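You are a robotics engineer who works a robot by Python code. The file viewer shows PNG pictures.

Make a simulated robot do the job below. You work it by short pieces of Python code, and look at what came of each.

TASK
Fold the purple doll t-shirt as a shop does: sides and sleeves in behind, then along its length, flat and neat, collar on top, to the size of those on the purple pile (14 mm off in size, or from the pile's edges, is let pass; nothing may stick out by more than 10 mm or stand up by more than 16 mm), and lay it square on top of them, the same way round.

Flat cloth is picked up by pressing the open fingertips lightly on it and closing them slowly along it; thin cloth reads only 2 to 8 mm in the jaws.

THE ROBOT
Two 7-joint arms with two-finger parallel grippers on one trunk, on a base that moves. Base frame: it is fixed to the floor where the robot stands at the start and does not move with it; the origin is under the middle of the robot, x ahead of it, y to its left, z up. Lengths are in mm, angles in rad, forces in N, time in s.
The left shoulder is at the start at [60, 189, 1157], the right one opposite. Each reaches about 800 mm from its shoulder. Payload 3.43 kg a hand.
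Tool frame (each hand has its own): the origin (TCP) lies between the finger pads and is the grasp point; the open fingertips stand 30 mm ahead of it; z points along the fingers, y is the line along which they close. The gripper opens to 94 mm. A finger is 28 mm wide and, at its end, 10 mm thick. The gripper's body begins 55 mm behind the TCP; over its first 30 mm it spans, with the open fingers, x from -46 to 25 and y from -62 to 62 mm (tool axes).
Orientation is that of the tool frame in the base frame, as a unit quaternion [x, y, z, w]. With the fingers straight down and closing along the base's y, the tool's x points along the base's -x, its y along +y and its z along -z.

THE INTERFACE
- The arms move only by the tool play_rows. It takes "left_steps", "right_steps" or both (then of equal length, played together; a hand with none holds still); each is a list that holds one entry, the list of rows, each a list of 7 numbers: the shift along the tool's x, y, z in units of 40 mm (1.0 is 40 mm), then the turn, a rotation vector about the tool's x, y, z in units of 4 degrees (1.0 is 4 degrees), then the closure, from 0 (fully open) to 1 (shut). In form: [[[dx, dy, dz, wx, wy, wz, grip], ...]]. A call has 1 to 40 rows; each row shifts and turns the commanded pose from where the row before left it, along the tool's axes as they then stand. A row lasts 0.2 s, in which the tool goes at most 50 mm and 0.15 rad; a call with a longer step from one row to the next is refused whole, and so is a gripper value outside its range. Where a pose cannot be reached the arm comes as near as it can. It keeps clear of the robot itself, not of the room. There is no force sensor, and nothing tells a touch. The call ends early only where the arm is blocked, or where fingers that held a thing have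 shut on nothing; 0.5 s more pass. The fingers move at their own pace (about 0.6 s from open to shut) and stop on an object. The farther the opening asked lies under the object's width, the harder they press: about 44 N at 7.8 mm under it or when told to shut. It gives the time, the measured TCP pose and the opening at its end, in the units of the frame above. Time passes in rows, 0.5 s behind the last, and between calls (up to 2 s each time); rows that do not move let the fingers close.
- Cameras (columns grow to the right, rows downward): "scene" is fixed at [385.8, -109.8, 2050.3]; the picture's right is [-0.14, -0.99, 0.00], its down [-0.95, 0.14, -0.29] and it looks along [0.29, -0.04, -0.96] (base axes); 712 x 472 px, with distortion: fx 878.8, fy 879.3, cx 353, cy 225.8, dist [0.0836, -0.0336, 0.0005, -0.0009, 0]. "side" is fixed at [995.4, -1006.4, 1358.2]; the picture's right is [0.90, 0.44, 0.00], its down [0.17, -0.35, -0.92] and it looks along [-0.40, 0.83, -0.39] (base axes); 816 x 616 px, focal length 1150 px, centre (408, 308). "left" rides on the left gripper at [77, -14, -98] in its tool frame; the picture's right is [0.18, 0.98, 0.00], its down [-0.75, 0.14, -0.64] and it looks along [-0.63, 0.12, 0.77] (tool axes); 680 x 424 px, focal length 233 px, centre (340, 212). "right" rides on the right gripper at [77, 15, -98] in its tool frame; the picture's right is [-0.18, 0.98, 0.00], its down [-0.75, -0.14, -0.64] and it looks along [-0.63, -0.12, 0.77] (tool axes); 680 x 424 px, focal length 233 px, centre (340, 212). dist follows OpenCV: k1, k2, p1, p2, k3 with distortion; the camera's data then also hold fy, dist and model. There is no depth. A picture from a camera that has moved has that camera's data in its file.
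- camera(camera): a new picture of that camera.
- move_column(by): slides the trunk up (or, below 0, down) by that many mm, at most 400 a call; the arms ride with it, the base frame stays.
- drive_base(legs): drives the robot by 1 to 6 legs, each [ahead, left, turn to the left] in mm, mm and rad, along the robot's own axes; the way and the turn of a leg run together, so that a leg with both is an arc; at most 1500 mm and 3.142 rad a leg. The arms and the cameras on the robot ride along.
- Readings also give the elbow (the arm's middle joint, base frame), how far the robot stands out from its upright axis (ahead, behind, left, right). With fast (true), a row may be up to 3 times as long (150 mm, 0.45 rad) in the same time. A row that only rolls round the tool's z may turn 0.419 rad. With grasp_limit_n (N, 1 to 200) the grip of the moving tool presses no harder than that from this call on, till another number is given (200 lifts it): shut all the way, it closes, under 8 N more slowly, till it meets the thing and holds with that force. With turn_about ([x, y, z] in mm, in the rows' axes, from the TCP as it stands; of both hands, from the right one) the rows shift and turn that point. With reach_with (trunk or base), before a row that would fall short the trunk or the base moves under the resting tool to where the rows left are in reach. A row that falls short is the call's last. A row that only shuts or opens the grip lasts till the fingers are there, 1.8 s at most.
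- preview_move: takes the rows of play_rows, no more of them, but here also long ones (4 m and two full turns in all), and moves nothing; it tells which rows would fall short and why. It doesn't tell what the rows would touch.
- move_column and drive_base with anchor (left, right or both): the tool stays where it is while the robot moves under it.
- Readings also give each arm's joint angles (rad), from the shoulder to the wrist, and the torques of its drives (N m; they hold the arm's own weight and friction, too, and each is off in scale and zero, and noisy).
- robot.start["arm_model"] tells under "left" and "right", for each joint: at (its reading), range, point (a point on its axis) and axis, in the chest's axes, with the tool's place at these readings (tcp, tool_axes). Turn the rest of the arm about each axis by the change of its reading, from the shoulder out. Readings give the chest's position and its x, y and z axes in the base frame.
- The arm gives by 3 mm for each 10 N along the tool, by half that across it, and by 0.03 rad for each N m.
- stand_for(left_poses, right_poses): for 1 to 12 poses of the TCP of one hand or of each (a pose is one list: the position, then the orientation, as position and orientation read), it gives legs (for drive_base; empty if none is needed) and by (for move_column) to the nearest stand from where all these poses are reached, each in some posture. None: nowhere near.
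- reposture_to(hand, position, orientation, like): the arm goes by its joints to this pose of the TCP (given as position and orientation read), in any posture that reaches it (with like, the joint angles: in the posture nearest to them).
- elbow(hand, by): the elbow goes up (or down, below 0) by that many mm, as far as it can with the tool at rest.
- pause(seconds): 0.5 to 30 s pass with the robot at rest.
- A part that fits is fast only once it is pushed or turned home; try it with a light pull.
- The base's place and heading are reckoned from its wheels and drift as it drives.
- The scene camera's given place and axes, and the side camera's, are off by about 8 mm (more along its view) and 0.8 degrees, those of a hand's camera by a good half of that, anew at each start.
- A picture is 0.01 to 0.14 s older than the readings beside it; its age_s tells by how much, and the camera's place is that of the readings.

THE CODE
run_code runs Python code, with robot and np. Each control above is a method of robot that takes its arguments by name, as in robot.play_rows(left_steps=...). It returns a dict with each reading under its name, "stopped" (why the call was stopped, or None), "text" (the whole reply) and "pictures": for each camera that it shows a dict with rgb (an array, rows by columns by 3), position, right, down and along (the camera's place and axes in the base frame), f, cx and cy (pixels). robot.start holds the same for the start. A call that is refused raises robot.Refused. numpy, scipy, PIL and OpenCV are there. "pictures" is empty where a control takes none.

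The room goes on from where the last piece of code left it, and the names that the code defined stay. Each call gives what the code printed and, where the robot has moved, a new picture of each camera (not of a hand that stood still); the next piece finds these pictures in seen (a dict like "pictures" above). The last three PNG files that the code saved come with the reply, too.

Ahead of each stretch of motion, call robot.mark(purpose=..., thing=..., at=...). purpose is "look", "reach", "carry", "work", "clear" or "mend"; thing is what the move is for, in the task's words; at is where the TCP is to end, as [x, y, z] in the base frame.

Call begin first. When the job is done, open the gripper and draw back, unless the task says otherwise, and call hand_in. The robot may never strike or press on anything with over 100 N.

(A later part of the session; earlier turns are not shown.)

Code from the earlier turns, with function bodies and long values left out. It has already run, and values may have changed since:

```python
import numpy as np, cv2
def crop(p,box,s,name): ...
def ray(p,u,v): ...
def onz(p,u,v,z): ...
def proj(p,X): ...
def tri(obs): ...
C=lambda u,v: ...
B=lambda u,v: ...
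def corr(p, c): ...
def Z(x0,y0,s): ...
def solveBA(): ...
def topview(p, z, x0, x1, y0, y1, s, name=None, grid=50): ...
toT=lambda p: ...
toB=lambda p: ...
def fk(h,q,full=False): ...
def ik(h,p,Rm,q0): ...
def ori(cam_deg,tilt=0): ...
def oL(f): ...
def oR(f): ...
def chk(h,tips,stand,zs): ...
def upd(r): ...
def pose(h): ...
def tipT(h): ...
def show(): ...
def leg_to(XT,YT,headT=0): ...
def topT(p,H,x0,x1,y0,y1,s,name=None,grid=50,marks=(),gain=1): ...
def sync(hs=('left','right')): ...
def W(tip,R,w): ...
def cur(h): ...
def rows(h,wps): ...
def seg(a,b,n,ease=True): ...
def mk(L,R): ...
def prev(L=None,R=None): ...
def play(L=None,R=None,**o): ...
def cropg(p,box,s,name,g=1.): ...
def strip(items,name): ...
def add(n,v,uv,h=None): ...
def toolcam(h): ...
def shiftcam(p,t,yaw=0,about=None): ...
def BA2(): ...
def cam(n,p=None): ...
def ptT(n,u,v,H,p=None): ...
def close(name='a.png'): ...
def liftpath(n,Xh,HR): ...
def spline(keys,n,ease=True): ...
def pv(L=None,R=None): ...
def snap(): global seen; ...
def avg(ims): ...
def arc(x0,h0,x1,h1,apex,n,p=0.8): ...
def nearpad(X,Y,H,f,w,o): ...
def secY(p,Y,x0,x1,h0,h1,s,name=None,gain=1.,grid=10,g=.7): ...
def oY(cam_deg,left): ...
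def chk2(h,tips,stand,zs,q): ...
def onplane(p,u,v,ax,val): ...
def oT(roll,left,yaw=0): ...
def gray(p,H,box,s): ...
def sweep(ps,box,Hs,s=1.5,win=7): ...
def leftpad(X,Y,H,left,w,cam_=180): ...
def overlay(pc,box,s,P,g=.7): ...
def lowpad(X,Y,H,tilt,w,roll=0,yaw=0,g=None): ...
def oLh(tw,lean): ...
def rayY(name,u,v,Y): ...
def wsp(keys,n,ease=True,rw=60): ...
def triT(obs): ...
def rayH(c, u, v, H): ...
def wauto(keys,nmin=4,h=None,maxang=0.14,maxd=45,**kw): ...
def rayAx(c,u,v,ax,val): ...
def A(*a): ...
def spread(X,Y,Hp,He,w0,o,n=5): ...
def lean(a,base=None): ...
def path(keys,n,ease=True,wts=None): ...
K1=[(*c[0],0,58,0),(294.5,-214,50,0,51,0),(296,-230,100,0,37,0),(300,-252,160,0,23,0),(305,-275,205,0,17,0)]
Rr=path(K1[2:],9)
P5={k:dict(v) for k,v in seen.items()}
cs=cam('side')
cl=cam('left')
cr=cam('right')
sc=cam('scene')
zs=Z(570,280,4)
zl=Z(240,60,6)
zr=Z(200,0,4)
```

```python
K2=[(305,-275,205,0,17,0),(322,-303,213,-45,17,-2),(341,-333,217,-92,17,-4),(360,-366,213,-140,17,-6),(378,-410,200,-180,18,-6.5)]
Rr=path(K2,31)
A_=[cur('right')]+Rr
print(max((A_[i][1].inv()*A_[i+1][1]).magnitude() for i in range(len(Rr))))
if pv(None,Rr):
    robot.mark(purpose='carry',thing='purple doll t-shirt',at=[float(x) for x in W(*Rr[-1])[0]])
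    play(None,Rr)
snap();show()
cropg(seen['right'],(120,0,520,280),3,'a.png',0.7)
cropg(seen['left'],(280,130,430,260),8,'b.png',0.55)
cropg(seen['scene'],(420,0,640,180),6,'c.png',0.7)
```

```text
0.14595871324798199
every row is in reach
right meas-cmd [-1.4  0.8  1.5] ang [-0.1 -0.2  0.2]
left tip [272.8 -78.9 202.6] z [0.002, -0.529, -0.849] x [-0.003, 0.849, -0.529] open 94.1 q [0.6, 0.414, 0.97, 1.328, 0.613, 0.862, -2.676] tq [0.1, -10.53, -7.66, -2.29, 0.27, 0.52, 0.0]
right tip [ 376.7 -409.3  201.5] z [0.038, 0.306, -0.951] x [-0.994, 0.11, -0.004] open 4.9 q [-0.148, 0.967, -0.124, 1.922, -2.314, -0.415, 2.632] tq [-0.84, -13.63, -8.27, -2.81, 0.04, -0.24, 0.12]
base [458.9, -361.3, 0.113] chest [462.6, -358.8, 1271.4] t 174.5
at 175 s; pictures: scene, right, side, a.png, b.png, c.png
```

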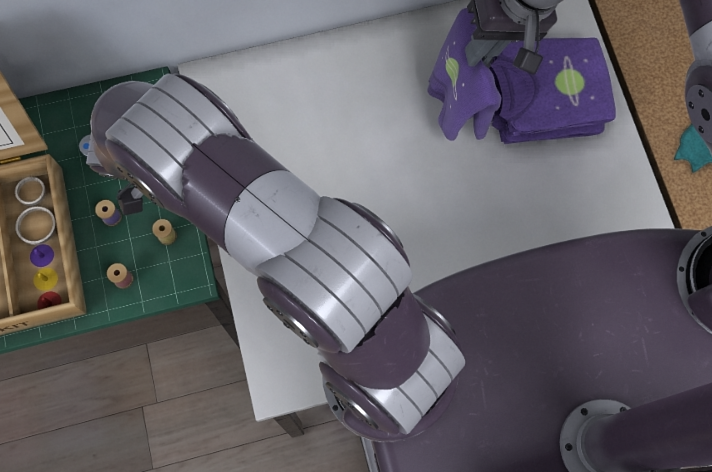

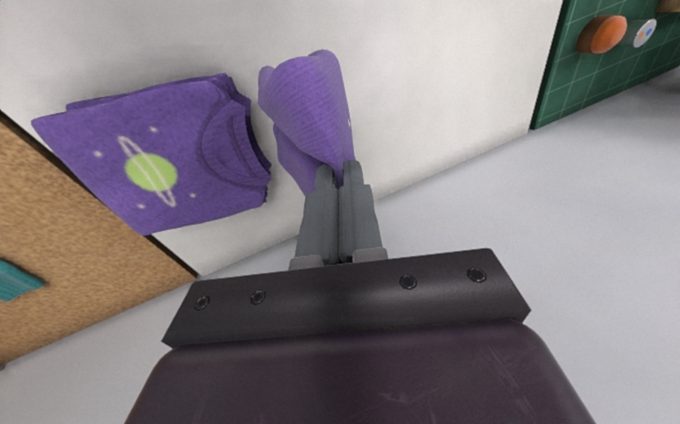

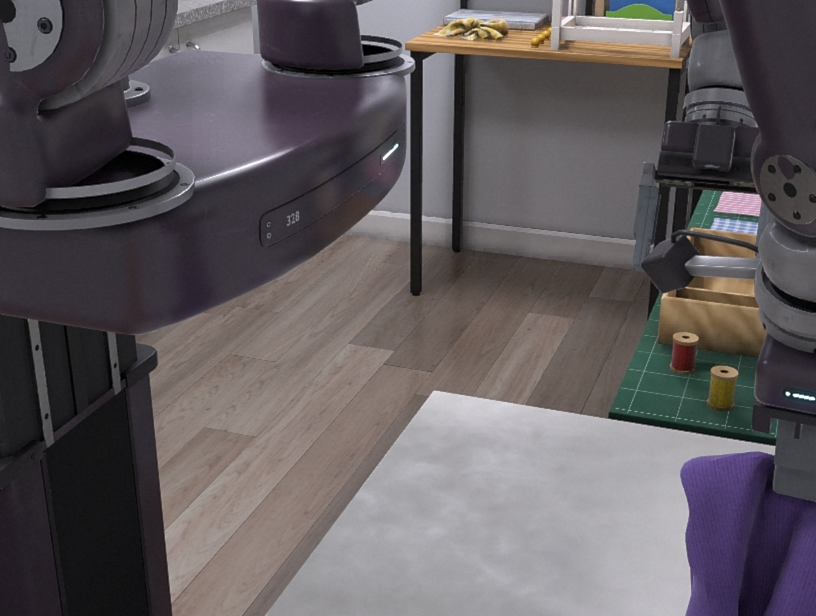

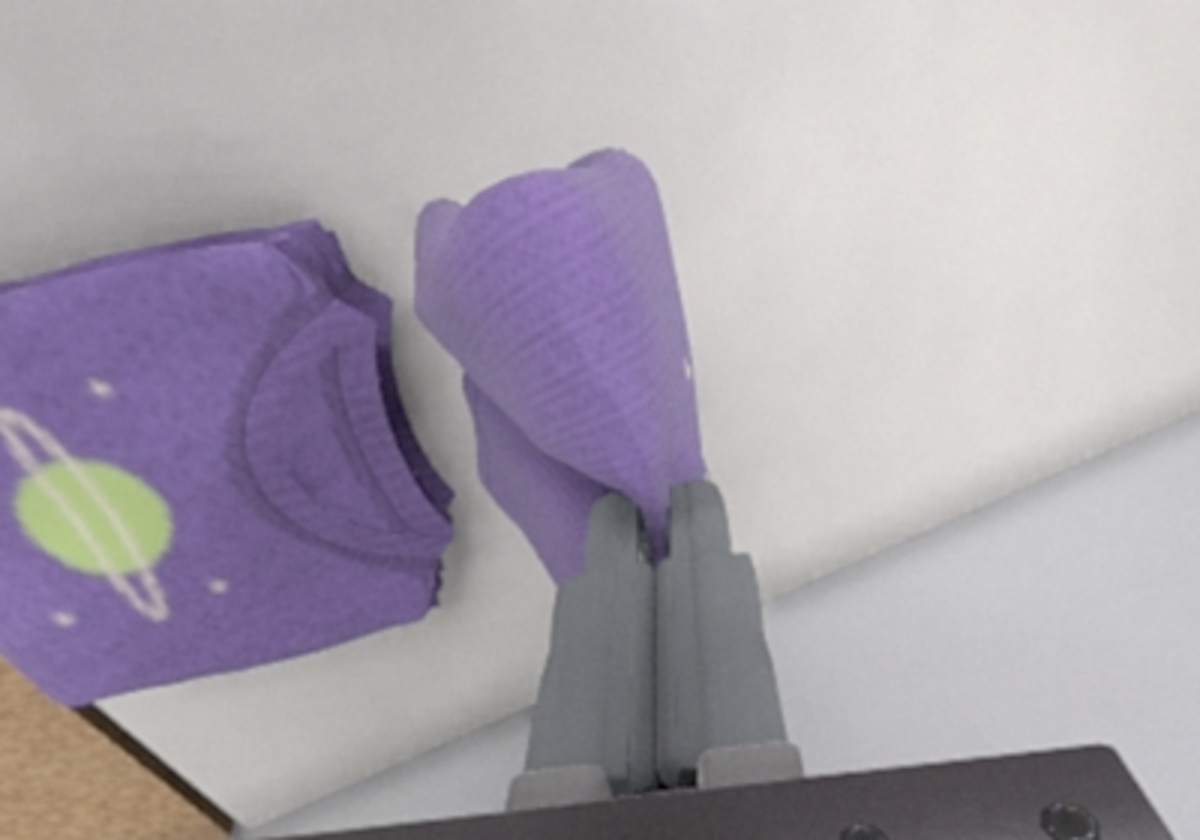

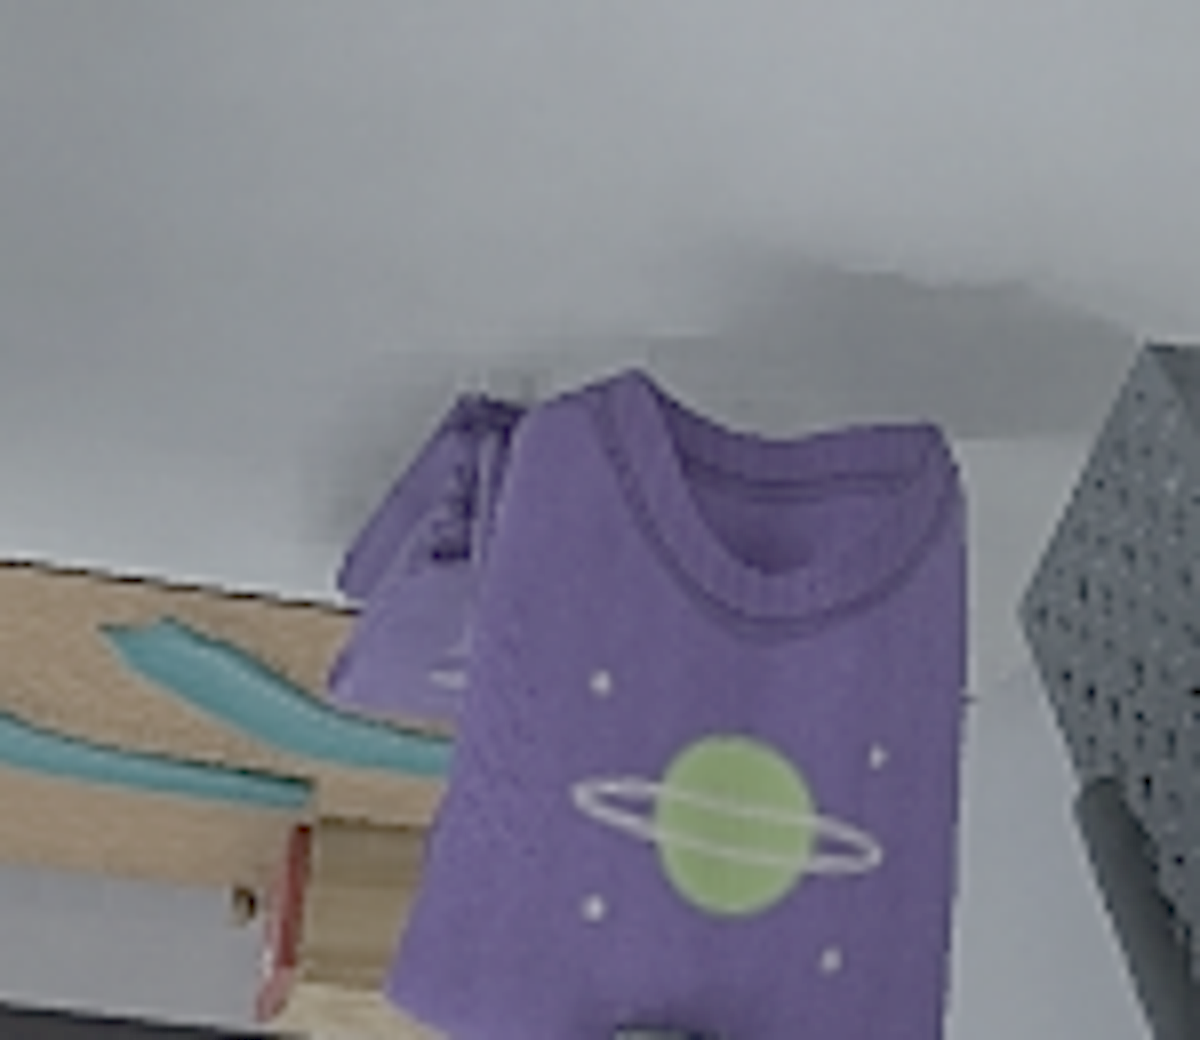

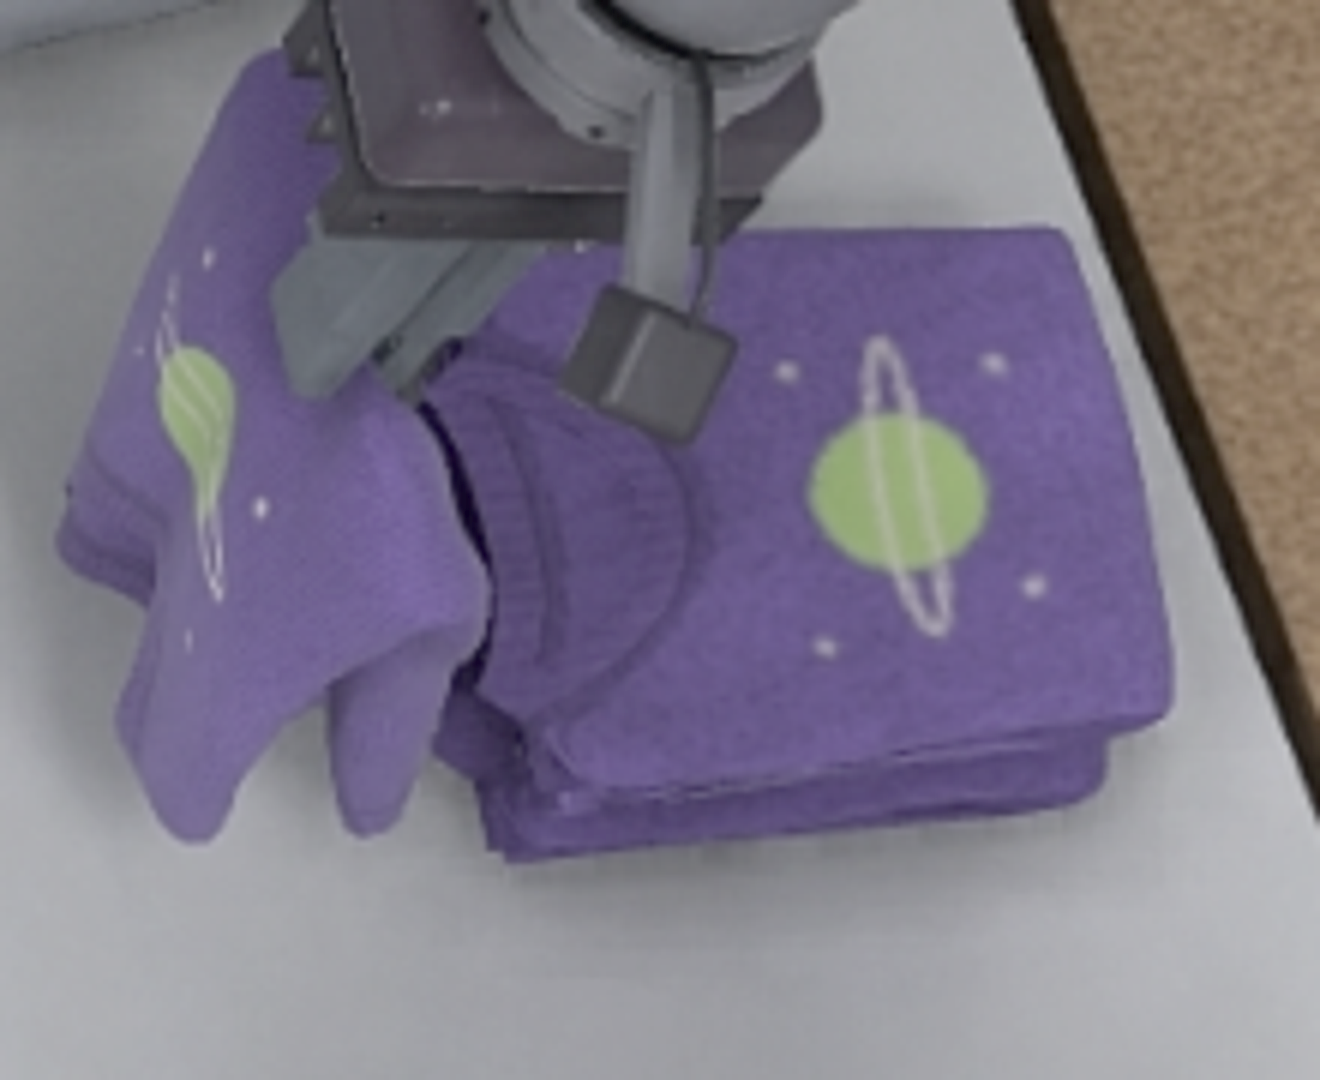

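```python
P6={k:dict(v) for k,v in seen.items()}
cs=cam('side');cl=cam('left');cr=cam('right');sc=cam('scene')
zl=Z(280,130,8); zc=Z(420,0,6); zr=Z(120,0,3)
print('planet',triT([(cl,*zl(735,825)),(sc,*zc(198,408))]))
print('star',triT([(cl,*zl(595,908)),(sc,*zc(261,508))]),triT([(cl,*zl(830,958)),(sc,*zc(208,258))]))
print('tipN',triT([(cl,*zl(637,370)),(sc,*zc(118,718))]))
print('tipF',triT([(cl,*zl(938,424)),(sc,*zc(58,545))]))
print('shoulderN',triT([(cl,*zl(535,405)),(sc,*zc(195,840))]))
print('hemN',triT([(cr,*zr(440,202)),(sc,*zc(362,835))]))
print('foldN',triT([(cl,*zl(388,1000)),(sc,*zc(470,620))]))
print('pile planet R',triT([(cr,*zr(93,518)),(sc,*zc(898,492))]), rayH(cr,*zr(93,518),56),rayH(sc,*zc(898,492),56))
print('pile tips R',rayH(cr,*zr(338,302),49),rayH(cr,*zr(450,535),49))
print('finger tip scene',[np.round(rayH(sc,*zc(*p),203),1) for p in ((272,290),(300,392))])
cropg(seen['right'],(290,120,390,220),10,'a.png',0.7)
cropg(P5['right'],(290,120,390,220),10,'b.png',0.7)
cropg(seen['side'],(660,400,816,616),4,'c.png',0.7)
```

```text
planet (array([ 383.7, -384.7,  156.4]), [2.9, 2.9])
star (array([ 347.6, -385.2,  180.3]), [0.2, 0.2]) (array([ 409.1, -390.5,  184.6]), [0.6, 0.6])
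tipN (array([ 351.6, -367.4,   47.5]), [7.8, 7.8])
tipF (array([ 418.4, -366.7,   44.6]), [6.5, 6.5])
shoulderN (array([ 320.4, -375.9,   54.6]), [0.1, 0.1])
hemN (array([ 320.6, -421.6,   31.9]), [1.3, 1.3])
foldN (array([ 301.5, -416.5,  202.8]), [1.6, 1.6])
pile planet R (array([ 365.9, -574.5,   58.8]), [1.1, 1.1]) [ 367.4 -576.9   56. ] [ 367.1 -577.2   56. ]
pile tips R [ 335.5 -466.3   49. ] [ 430.  -473.1   49. ]
finger tip scene [array([ 390. , -398.1,  203. ]), array([ 363.7, -396.8,  203. ])]
at 175 s; pictures: a.png, b.png, c.png
```

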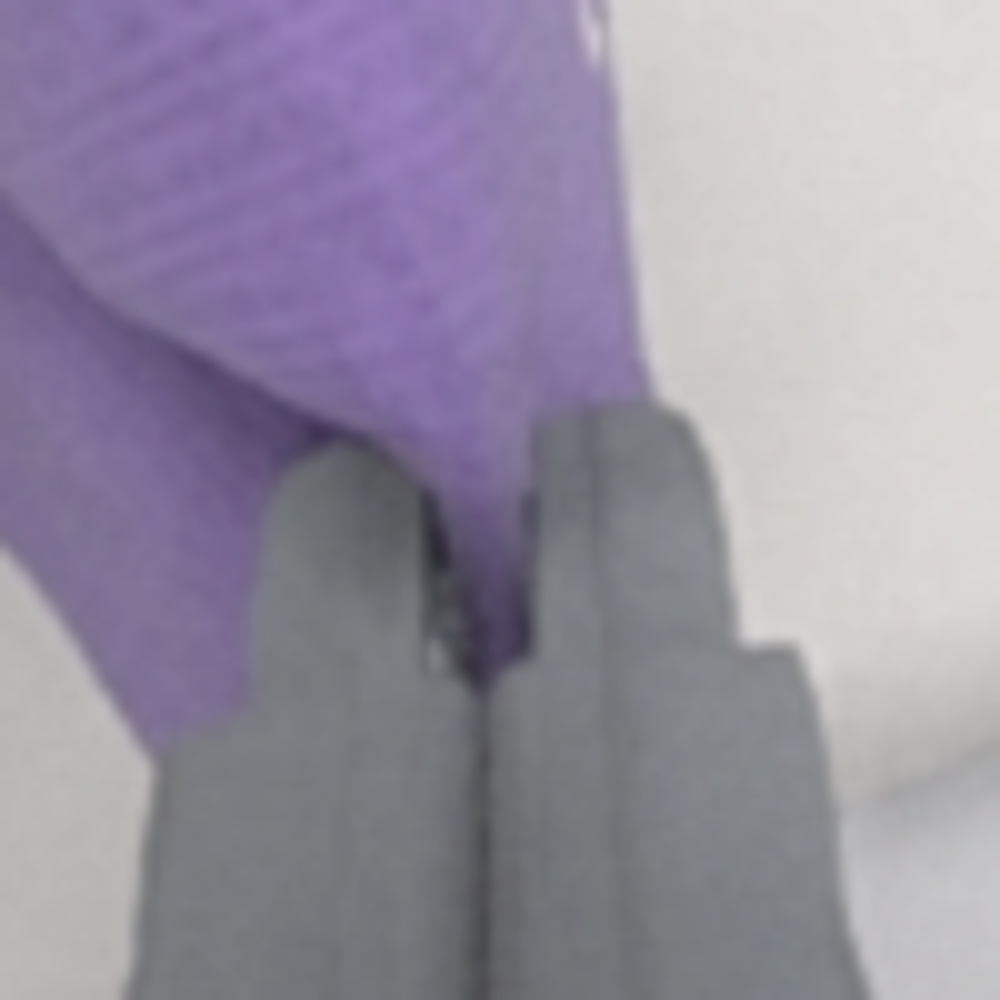

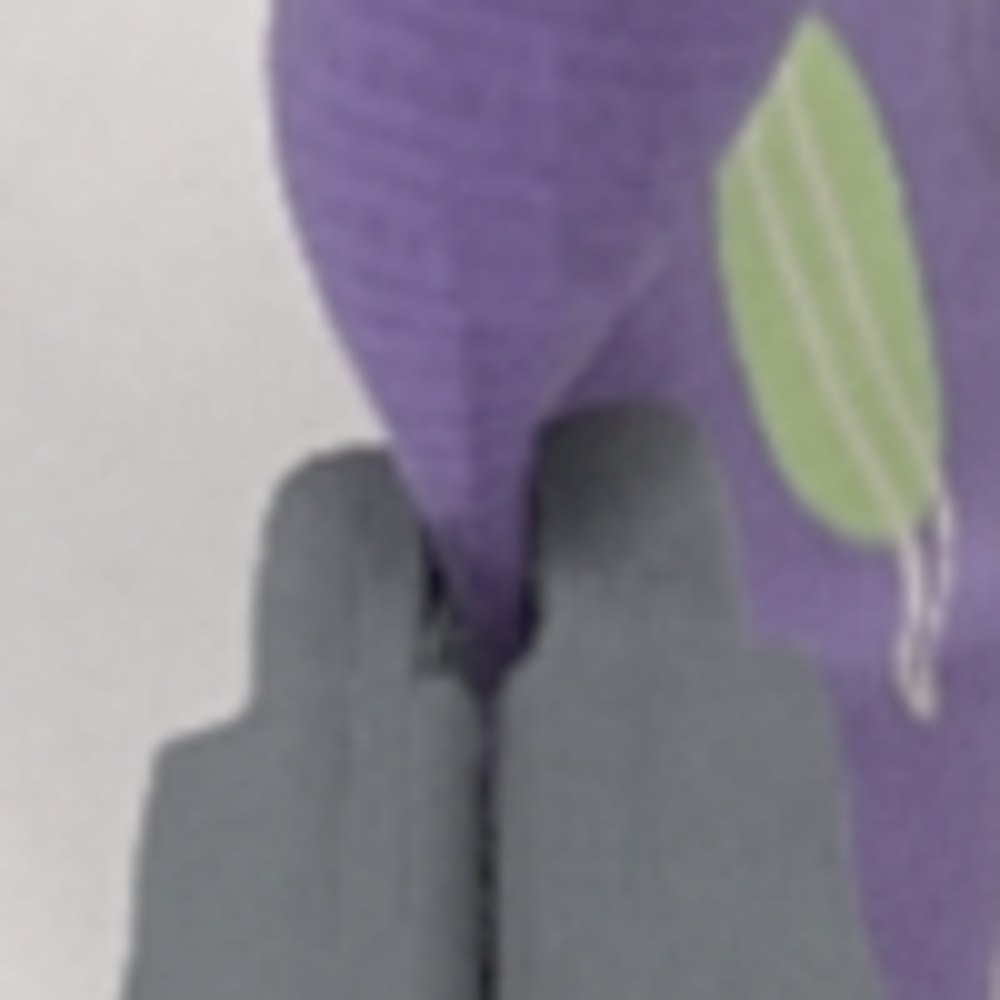

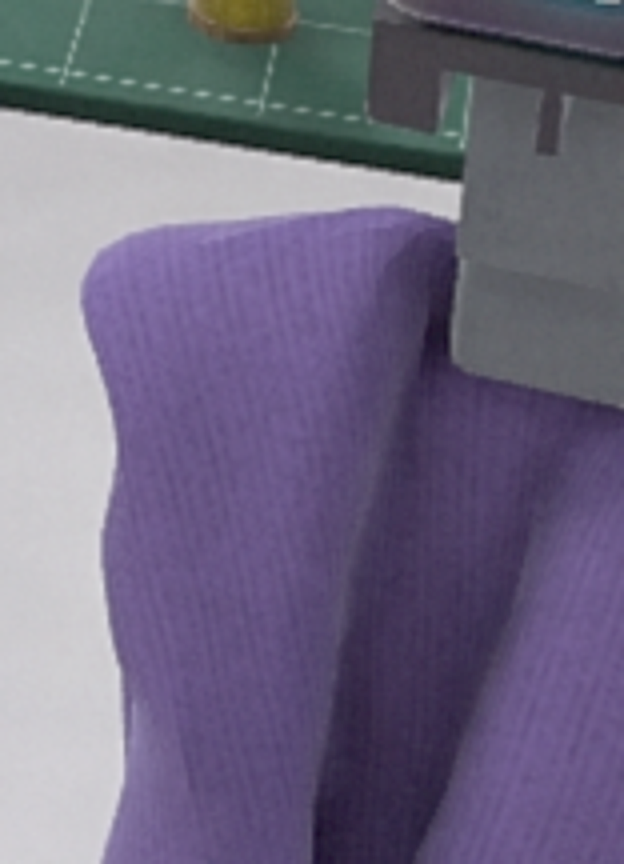

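```python
K3=[(378,-410,200,-180,18,-6.5),(381,-440,192,-180,20,-6.3),(380,-470,184,-180,23,-6),(376,-500,171,-180,28,-6),(372.5,-532,151,-180,36,-6)]
Rr=path(K3,13)
for t in (62,68,75):
    print(t,pv(None,Rr+path([K3[-1],(369,-560,127,-180,46,-6),(366,-590,100,-180,56,-6),(363.3,-621,75,-180,t,-6)],10)))
robot.mark(purpose='carry',thing='purple doll t-shirt onto the purple pile',at=[float(x) for x in W(*Rr[-1])[0]])
play(None,Rr,grasp_limit_n=35)
snap();show()
cropg(seen['right'],(120,0,520,280),3,'a.png',0.7)
cropg(seen['left'],(280,140,430,260),8,'b.png',0.55)
cropg(seen['scene'],(440,0,660,180),6,'c.png',0.7)
```

```text
every row is in reach
62 True
every row is in reach
68 True
right hand would fall short: row 23 (row 23: the arm is stretched; short by 6.0 mm and 0.052 rad; the last pose is in reach with the trunk moved by -100.0 mm; with reach_with the robot looks for a place from which the rows are in reach)
75 False
right meas-cmd [-1.6 -0.1  2.1] ang [-0.1 -0.1 -0.2]
left tip [272.9 -79.4 202.7] z [0.002, -0.526, -0.85] x [-0.004, 0.85, -0.526] open 94.1 q [0.6, 0.414, 0.97, 1.328, 0.613, 0.862, -2.676] tq [0.27, -10.32, -7.72, -2.38, 0.25, 0.53, 0.02]
right tip [ 371.  -532.2  153.1] z [0.065, 0.583, -0.81] x [-0.994, 0.108, -0.003] open 4.2 q [0.316, 1.157, -0.037, 1.758, -2.086, -0.721, 1.963] tq [-1.09, -14.66, -7.87, -1.63, 0.18, -0.72, 0.1]
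base [458.9, -361.3, 0.113] chest [462.5, -359.5, 1271.3] t 179.7
at 180 s; pictures: scene, right, side, a.png, b.png, c.png
```

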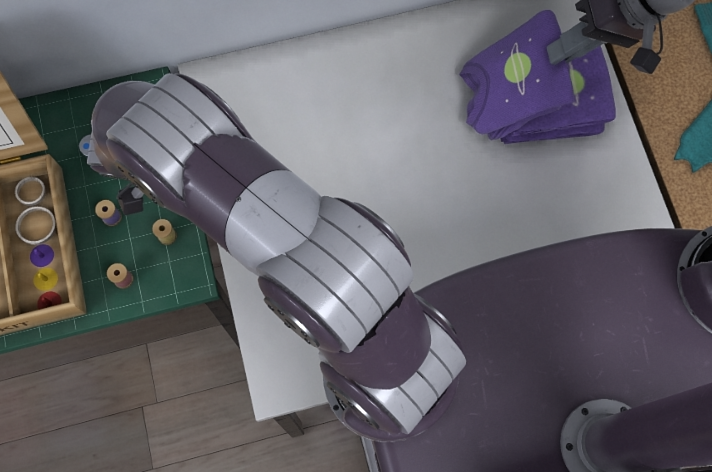

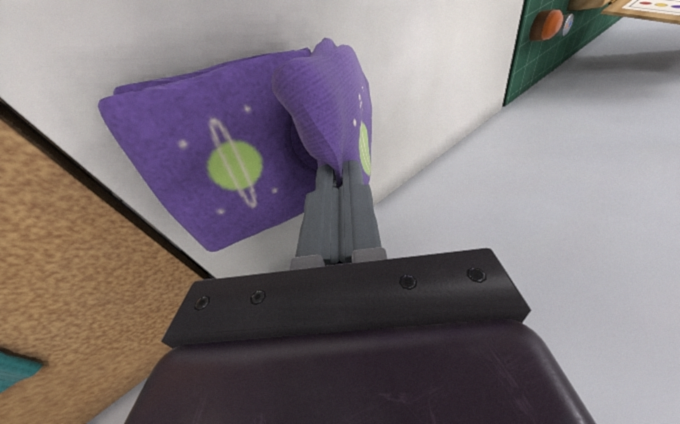

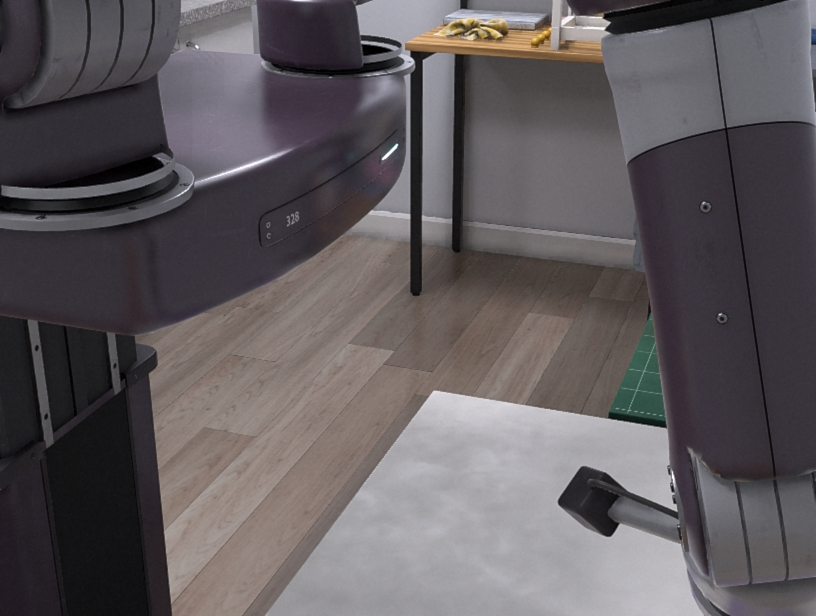

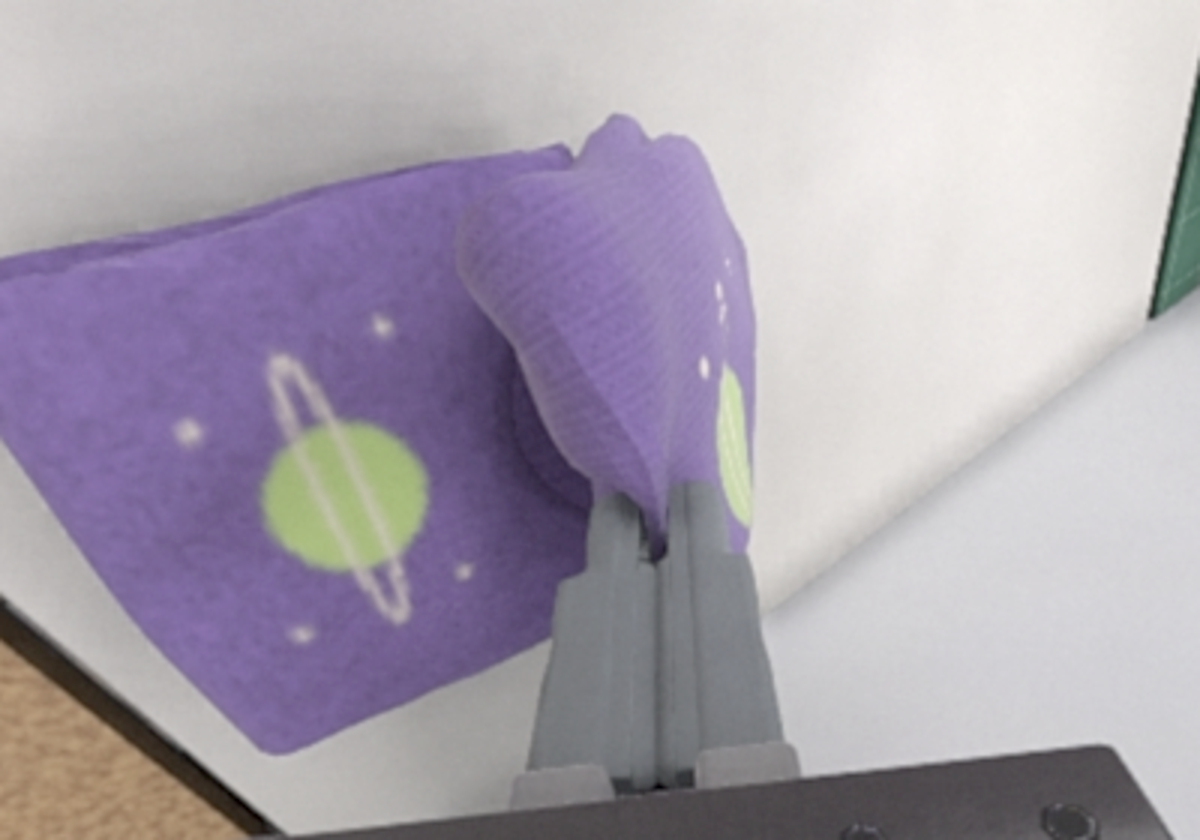

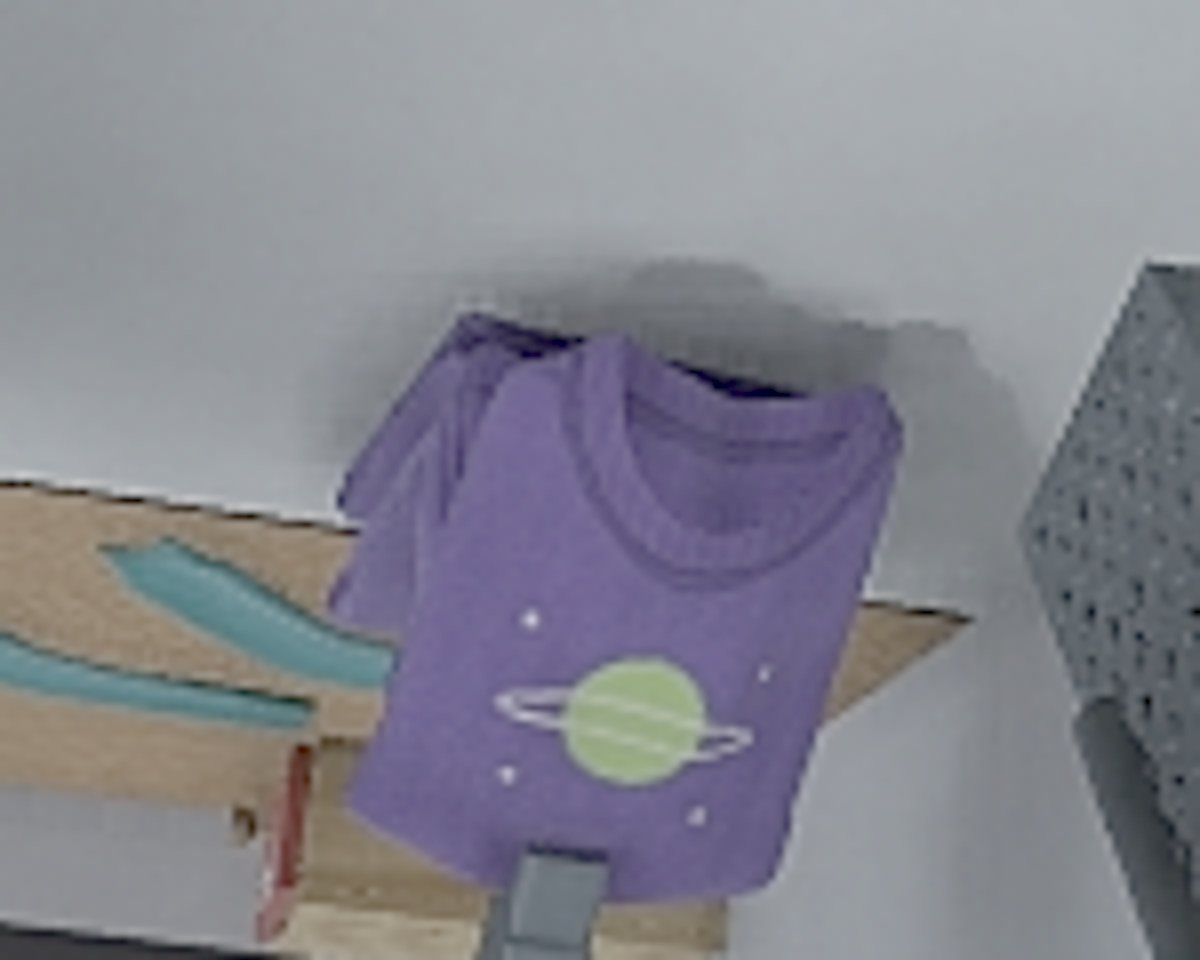

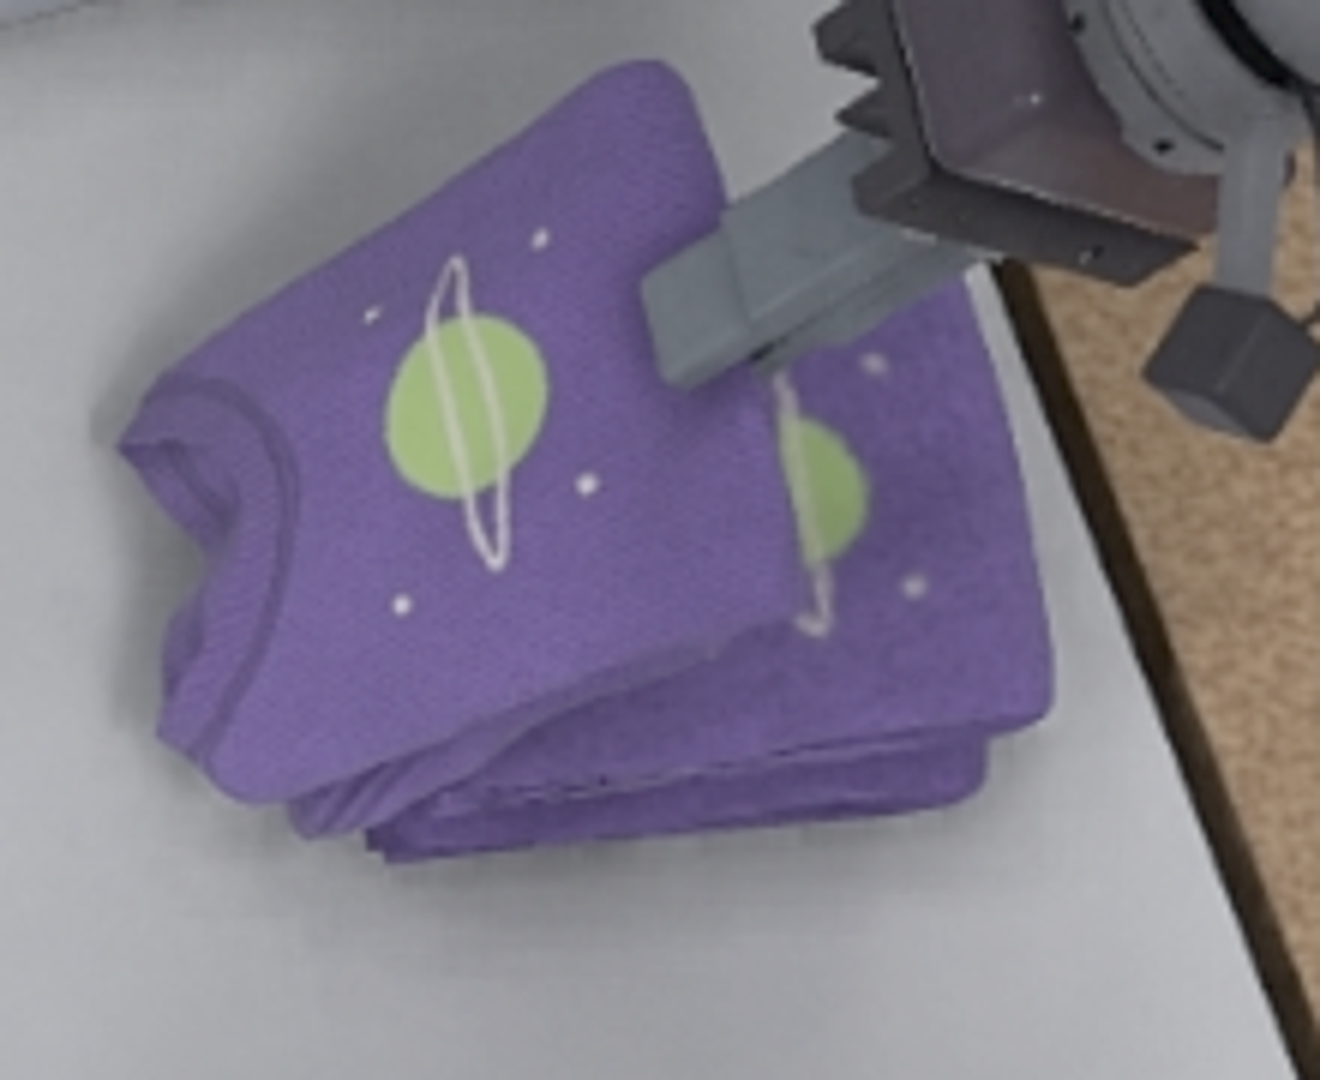

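```python
P7={k:dict(v) for k,v in seen.items()}
cl=cam('left');cr=cam('right');sc=cam('scene')
zl=Z(280,140,8); zc=Z(440,0,6); zr=Z(120,0,3)
ax=np.array([0.156,0.988]); lat=np.array([0.988,-0.156]); O=np.array([358.,-638.])
def pf(p): 
    p=np.array(p[0] if isinstance(p,tuple) else p); d=p[:2]-O; return np.round([d@ax,d@lat,p[2]],1)
for nm,a,b in [('planet',(635,720),(466,405)),('starNc',(531,619),(402,604)),('starNf',(507,773),(587,484)),('starFc',(765,675),(372,314)),('starFf',(697,817),(540,238)),('tipN',(612,336),(158,735)),('tipF',(876,386),(120,447)),('shN',(515,368),(250,800)),('hemN',(470,345),(312,838)),('foldN',(350,805),(795,615)),('foldF',(765,885),(660,62))]:
    t=triT([(cl,*zl(*a)),(sc,*zc(*b))]); print(nm,t,pf(t))
print('hemN R',pf(triT([(cr,*zr(620,116)),(sc,*zc(312,838))])),pf(rayH(cr,*zr(620,116),40)),pf(rayH(sc,*zc(312,838),40)))
print('starNf R',pf(triT([(cr,*zr(704,367)),(sc,*zc(587,484)),(cl,*zl(507,773))])))
print('pile',[pf(np.array(p)) for p in ([343.2,-456.6,49],[427.8,-469.8,49],[367.8,-575,56],[307,-478,56],[289,-618,56],[455,-500,56],[427,-637,56])])
```

```text
planet (array([ 377.7, -482.5,  126.4]), [0.2, 0.2]) [156.7  -4.8 126.4]
starNc (array([ 339.4, -457.9,  107.1]), [0.3, 0.3]) [175.  -46.5 107.1]
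starNf (array([ 342.7, -497.9,  144. ]), [0.3, 0.3]) [136. -37. 144.]
starFc (array([ 414.6, -473.3,  109.7]), [0.2, 0.2]) [171.6  30.2 109.7]
starFf (array([ 404.8, -505.3,  148.7]), [0.5, 0.5]) [138.4  25.5 148.7]
tipN (array([ 347.7, -408. ,   38.7]), [1.1, 1.1]) [225.6 -46.1  38.7]
tipF (array([ 429.8, -423.1,   33.8]), [1.2, 1.2]) [223.5  37.4  33.8]
shN (array([ 323. , -423.7,   45.1]), [0.3, 0.3]) [206.3 -68.   45.1]
hemN (array([ 312.4, -438.8,   33.3]), [1.4, 1.4]) [189.7 -76.1  33.3]
foldN (array([ 297. , -531.3,  152.3]), [1.6, 1.6]) [ 95.9 -76.9 152.3]
foldF (array([ 437.9, -542.9,  159.9]), [0.8, 0.8]) [106.4  64.1 159.9]
hemN R [189.5 -74.5  32.4] [184.4 -74.8  40. ] [190.6 -77.   40. ]
starNf R [132.5 -34.1 141.6]
pile [array([176.9, -42.9,  49. ]), array([177.1,  42.7,  49. ]), array([63.8, -0.1, 56. ]), array([150.1, -75.3,  56. ]), array([  9. , -71.3,  56. ]), array([151.5,  74.3,  56. ]), array([11.8, 68. , 56. ])]
at 180 s; pictures: none, as the robot has not moved
```

```python
def kp(s,t,H,tilt,yaw=-6): 
    p=O+s*ax+t*lat+[2.5,-0.5]; return (p[0],p[1],H,-180,tilt,yaw)
K4=[K3[-1],kp(80,-1,128,46),kp(52,2,104,56),kp(28,2,87,63)]
Rr=path(K4,11)
if pv(None,Rr):
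    robot.mark(purpose='carry',thing='purple doll t-shirt onto the purple pile',at=[float(x) for x in W(*Rr[-1])[0]])
    play(None,Rr)
snap();show()
cropg(seen['right'],(160,0,480,280),4,'a.png',0.7)
cropg(seen['left'],(290,150,420,250),9,'b.png',0.55)
cropg(seen['scene'],(460,0,680,170),6,'c.png',0.7)
```

```text
every row is in reach
right meas-cmd [-1.   1.1  2.1] ang [ 0.1 -0.1  0.2]
left tip [272.9 -79.7 202.9] z [0.002, -0.526, -0.85] x [-0.004, 0.85, -0.526] open 94.1 q [0.6, 0.415, 0.97, 1.328, 0.613, 0.862, -2.676] tq [0.47, -10.5, -7.56, -2.18, 0.27, 0.47, 0.01]
right tip [ 365.8 -610.    89.1] z [0.09, 0.887, -0.453] x [-0.995, 0.101, -0.001] open 4.2 q [0.634, 1.761, -0.134, 1.042, -2.238, -1.372, 1.981] tq [-0.84, -15.18, -8.02, -2.37, 0.37, -1.18, 0.07]
base [458.9, -361.3, 0.113] chest [462.5, -360.2, 1271.4] t 183.1
at 184 s; pictures: scene, right, side, a.png, b.png, c.png
```

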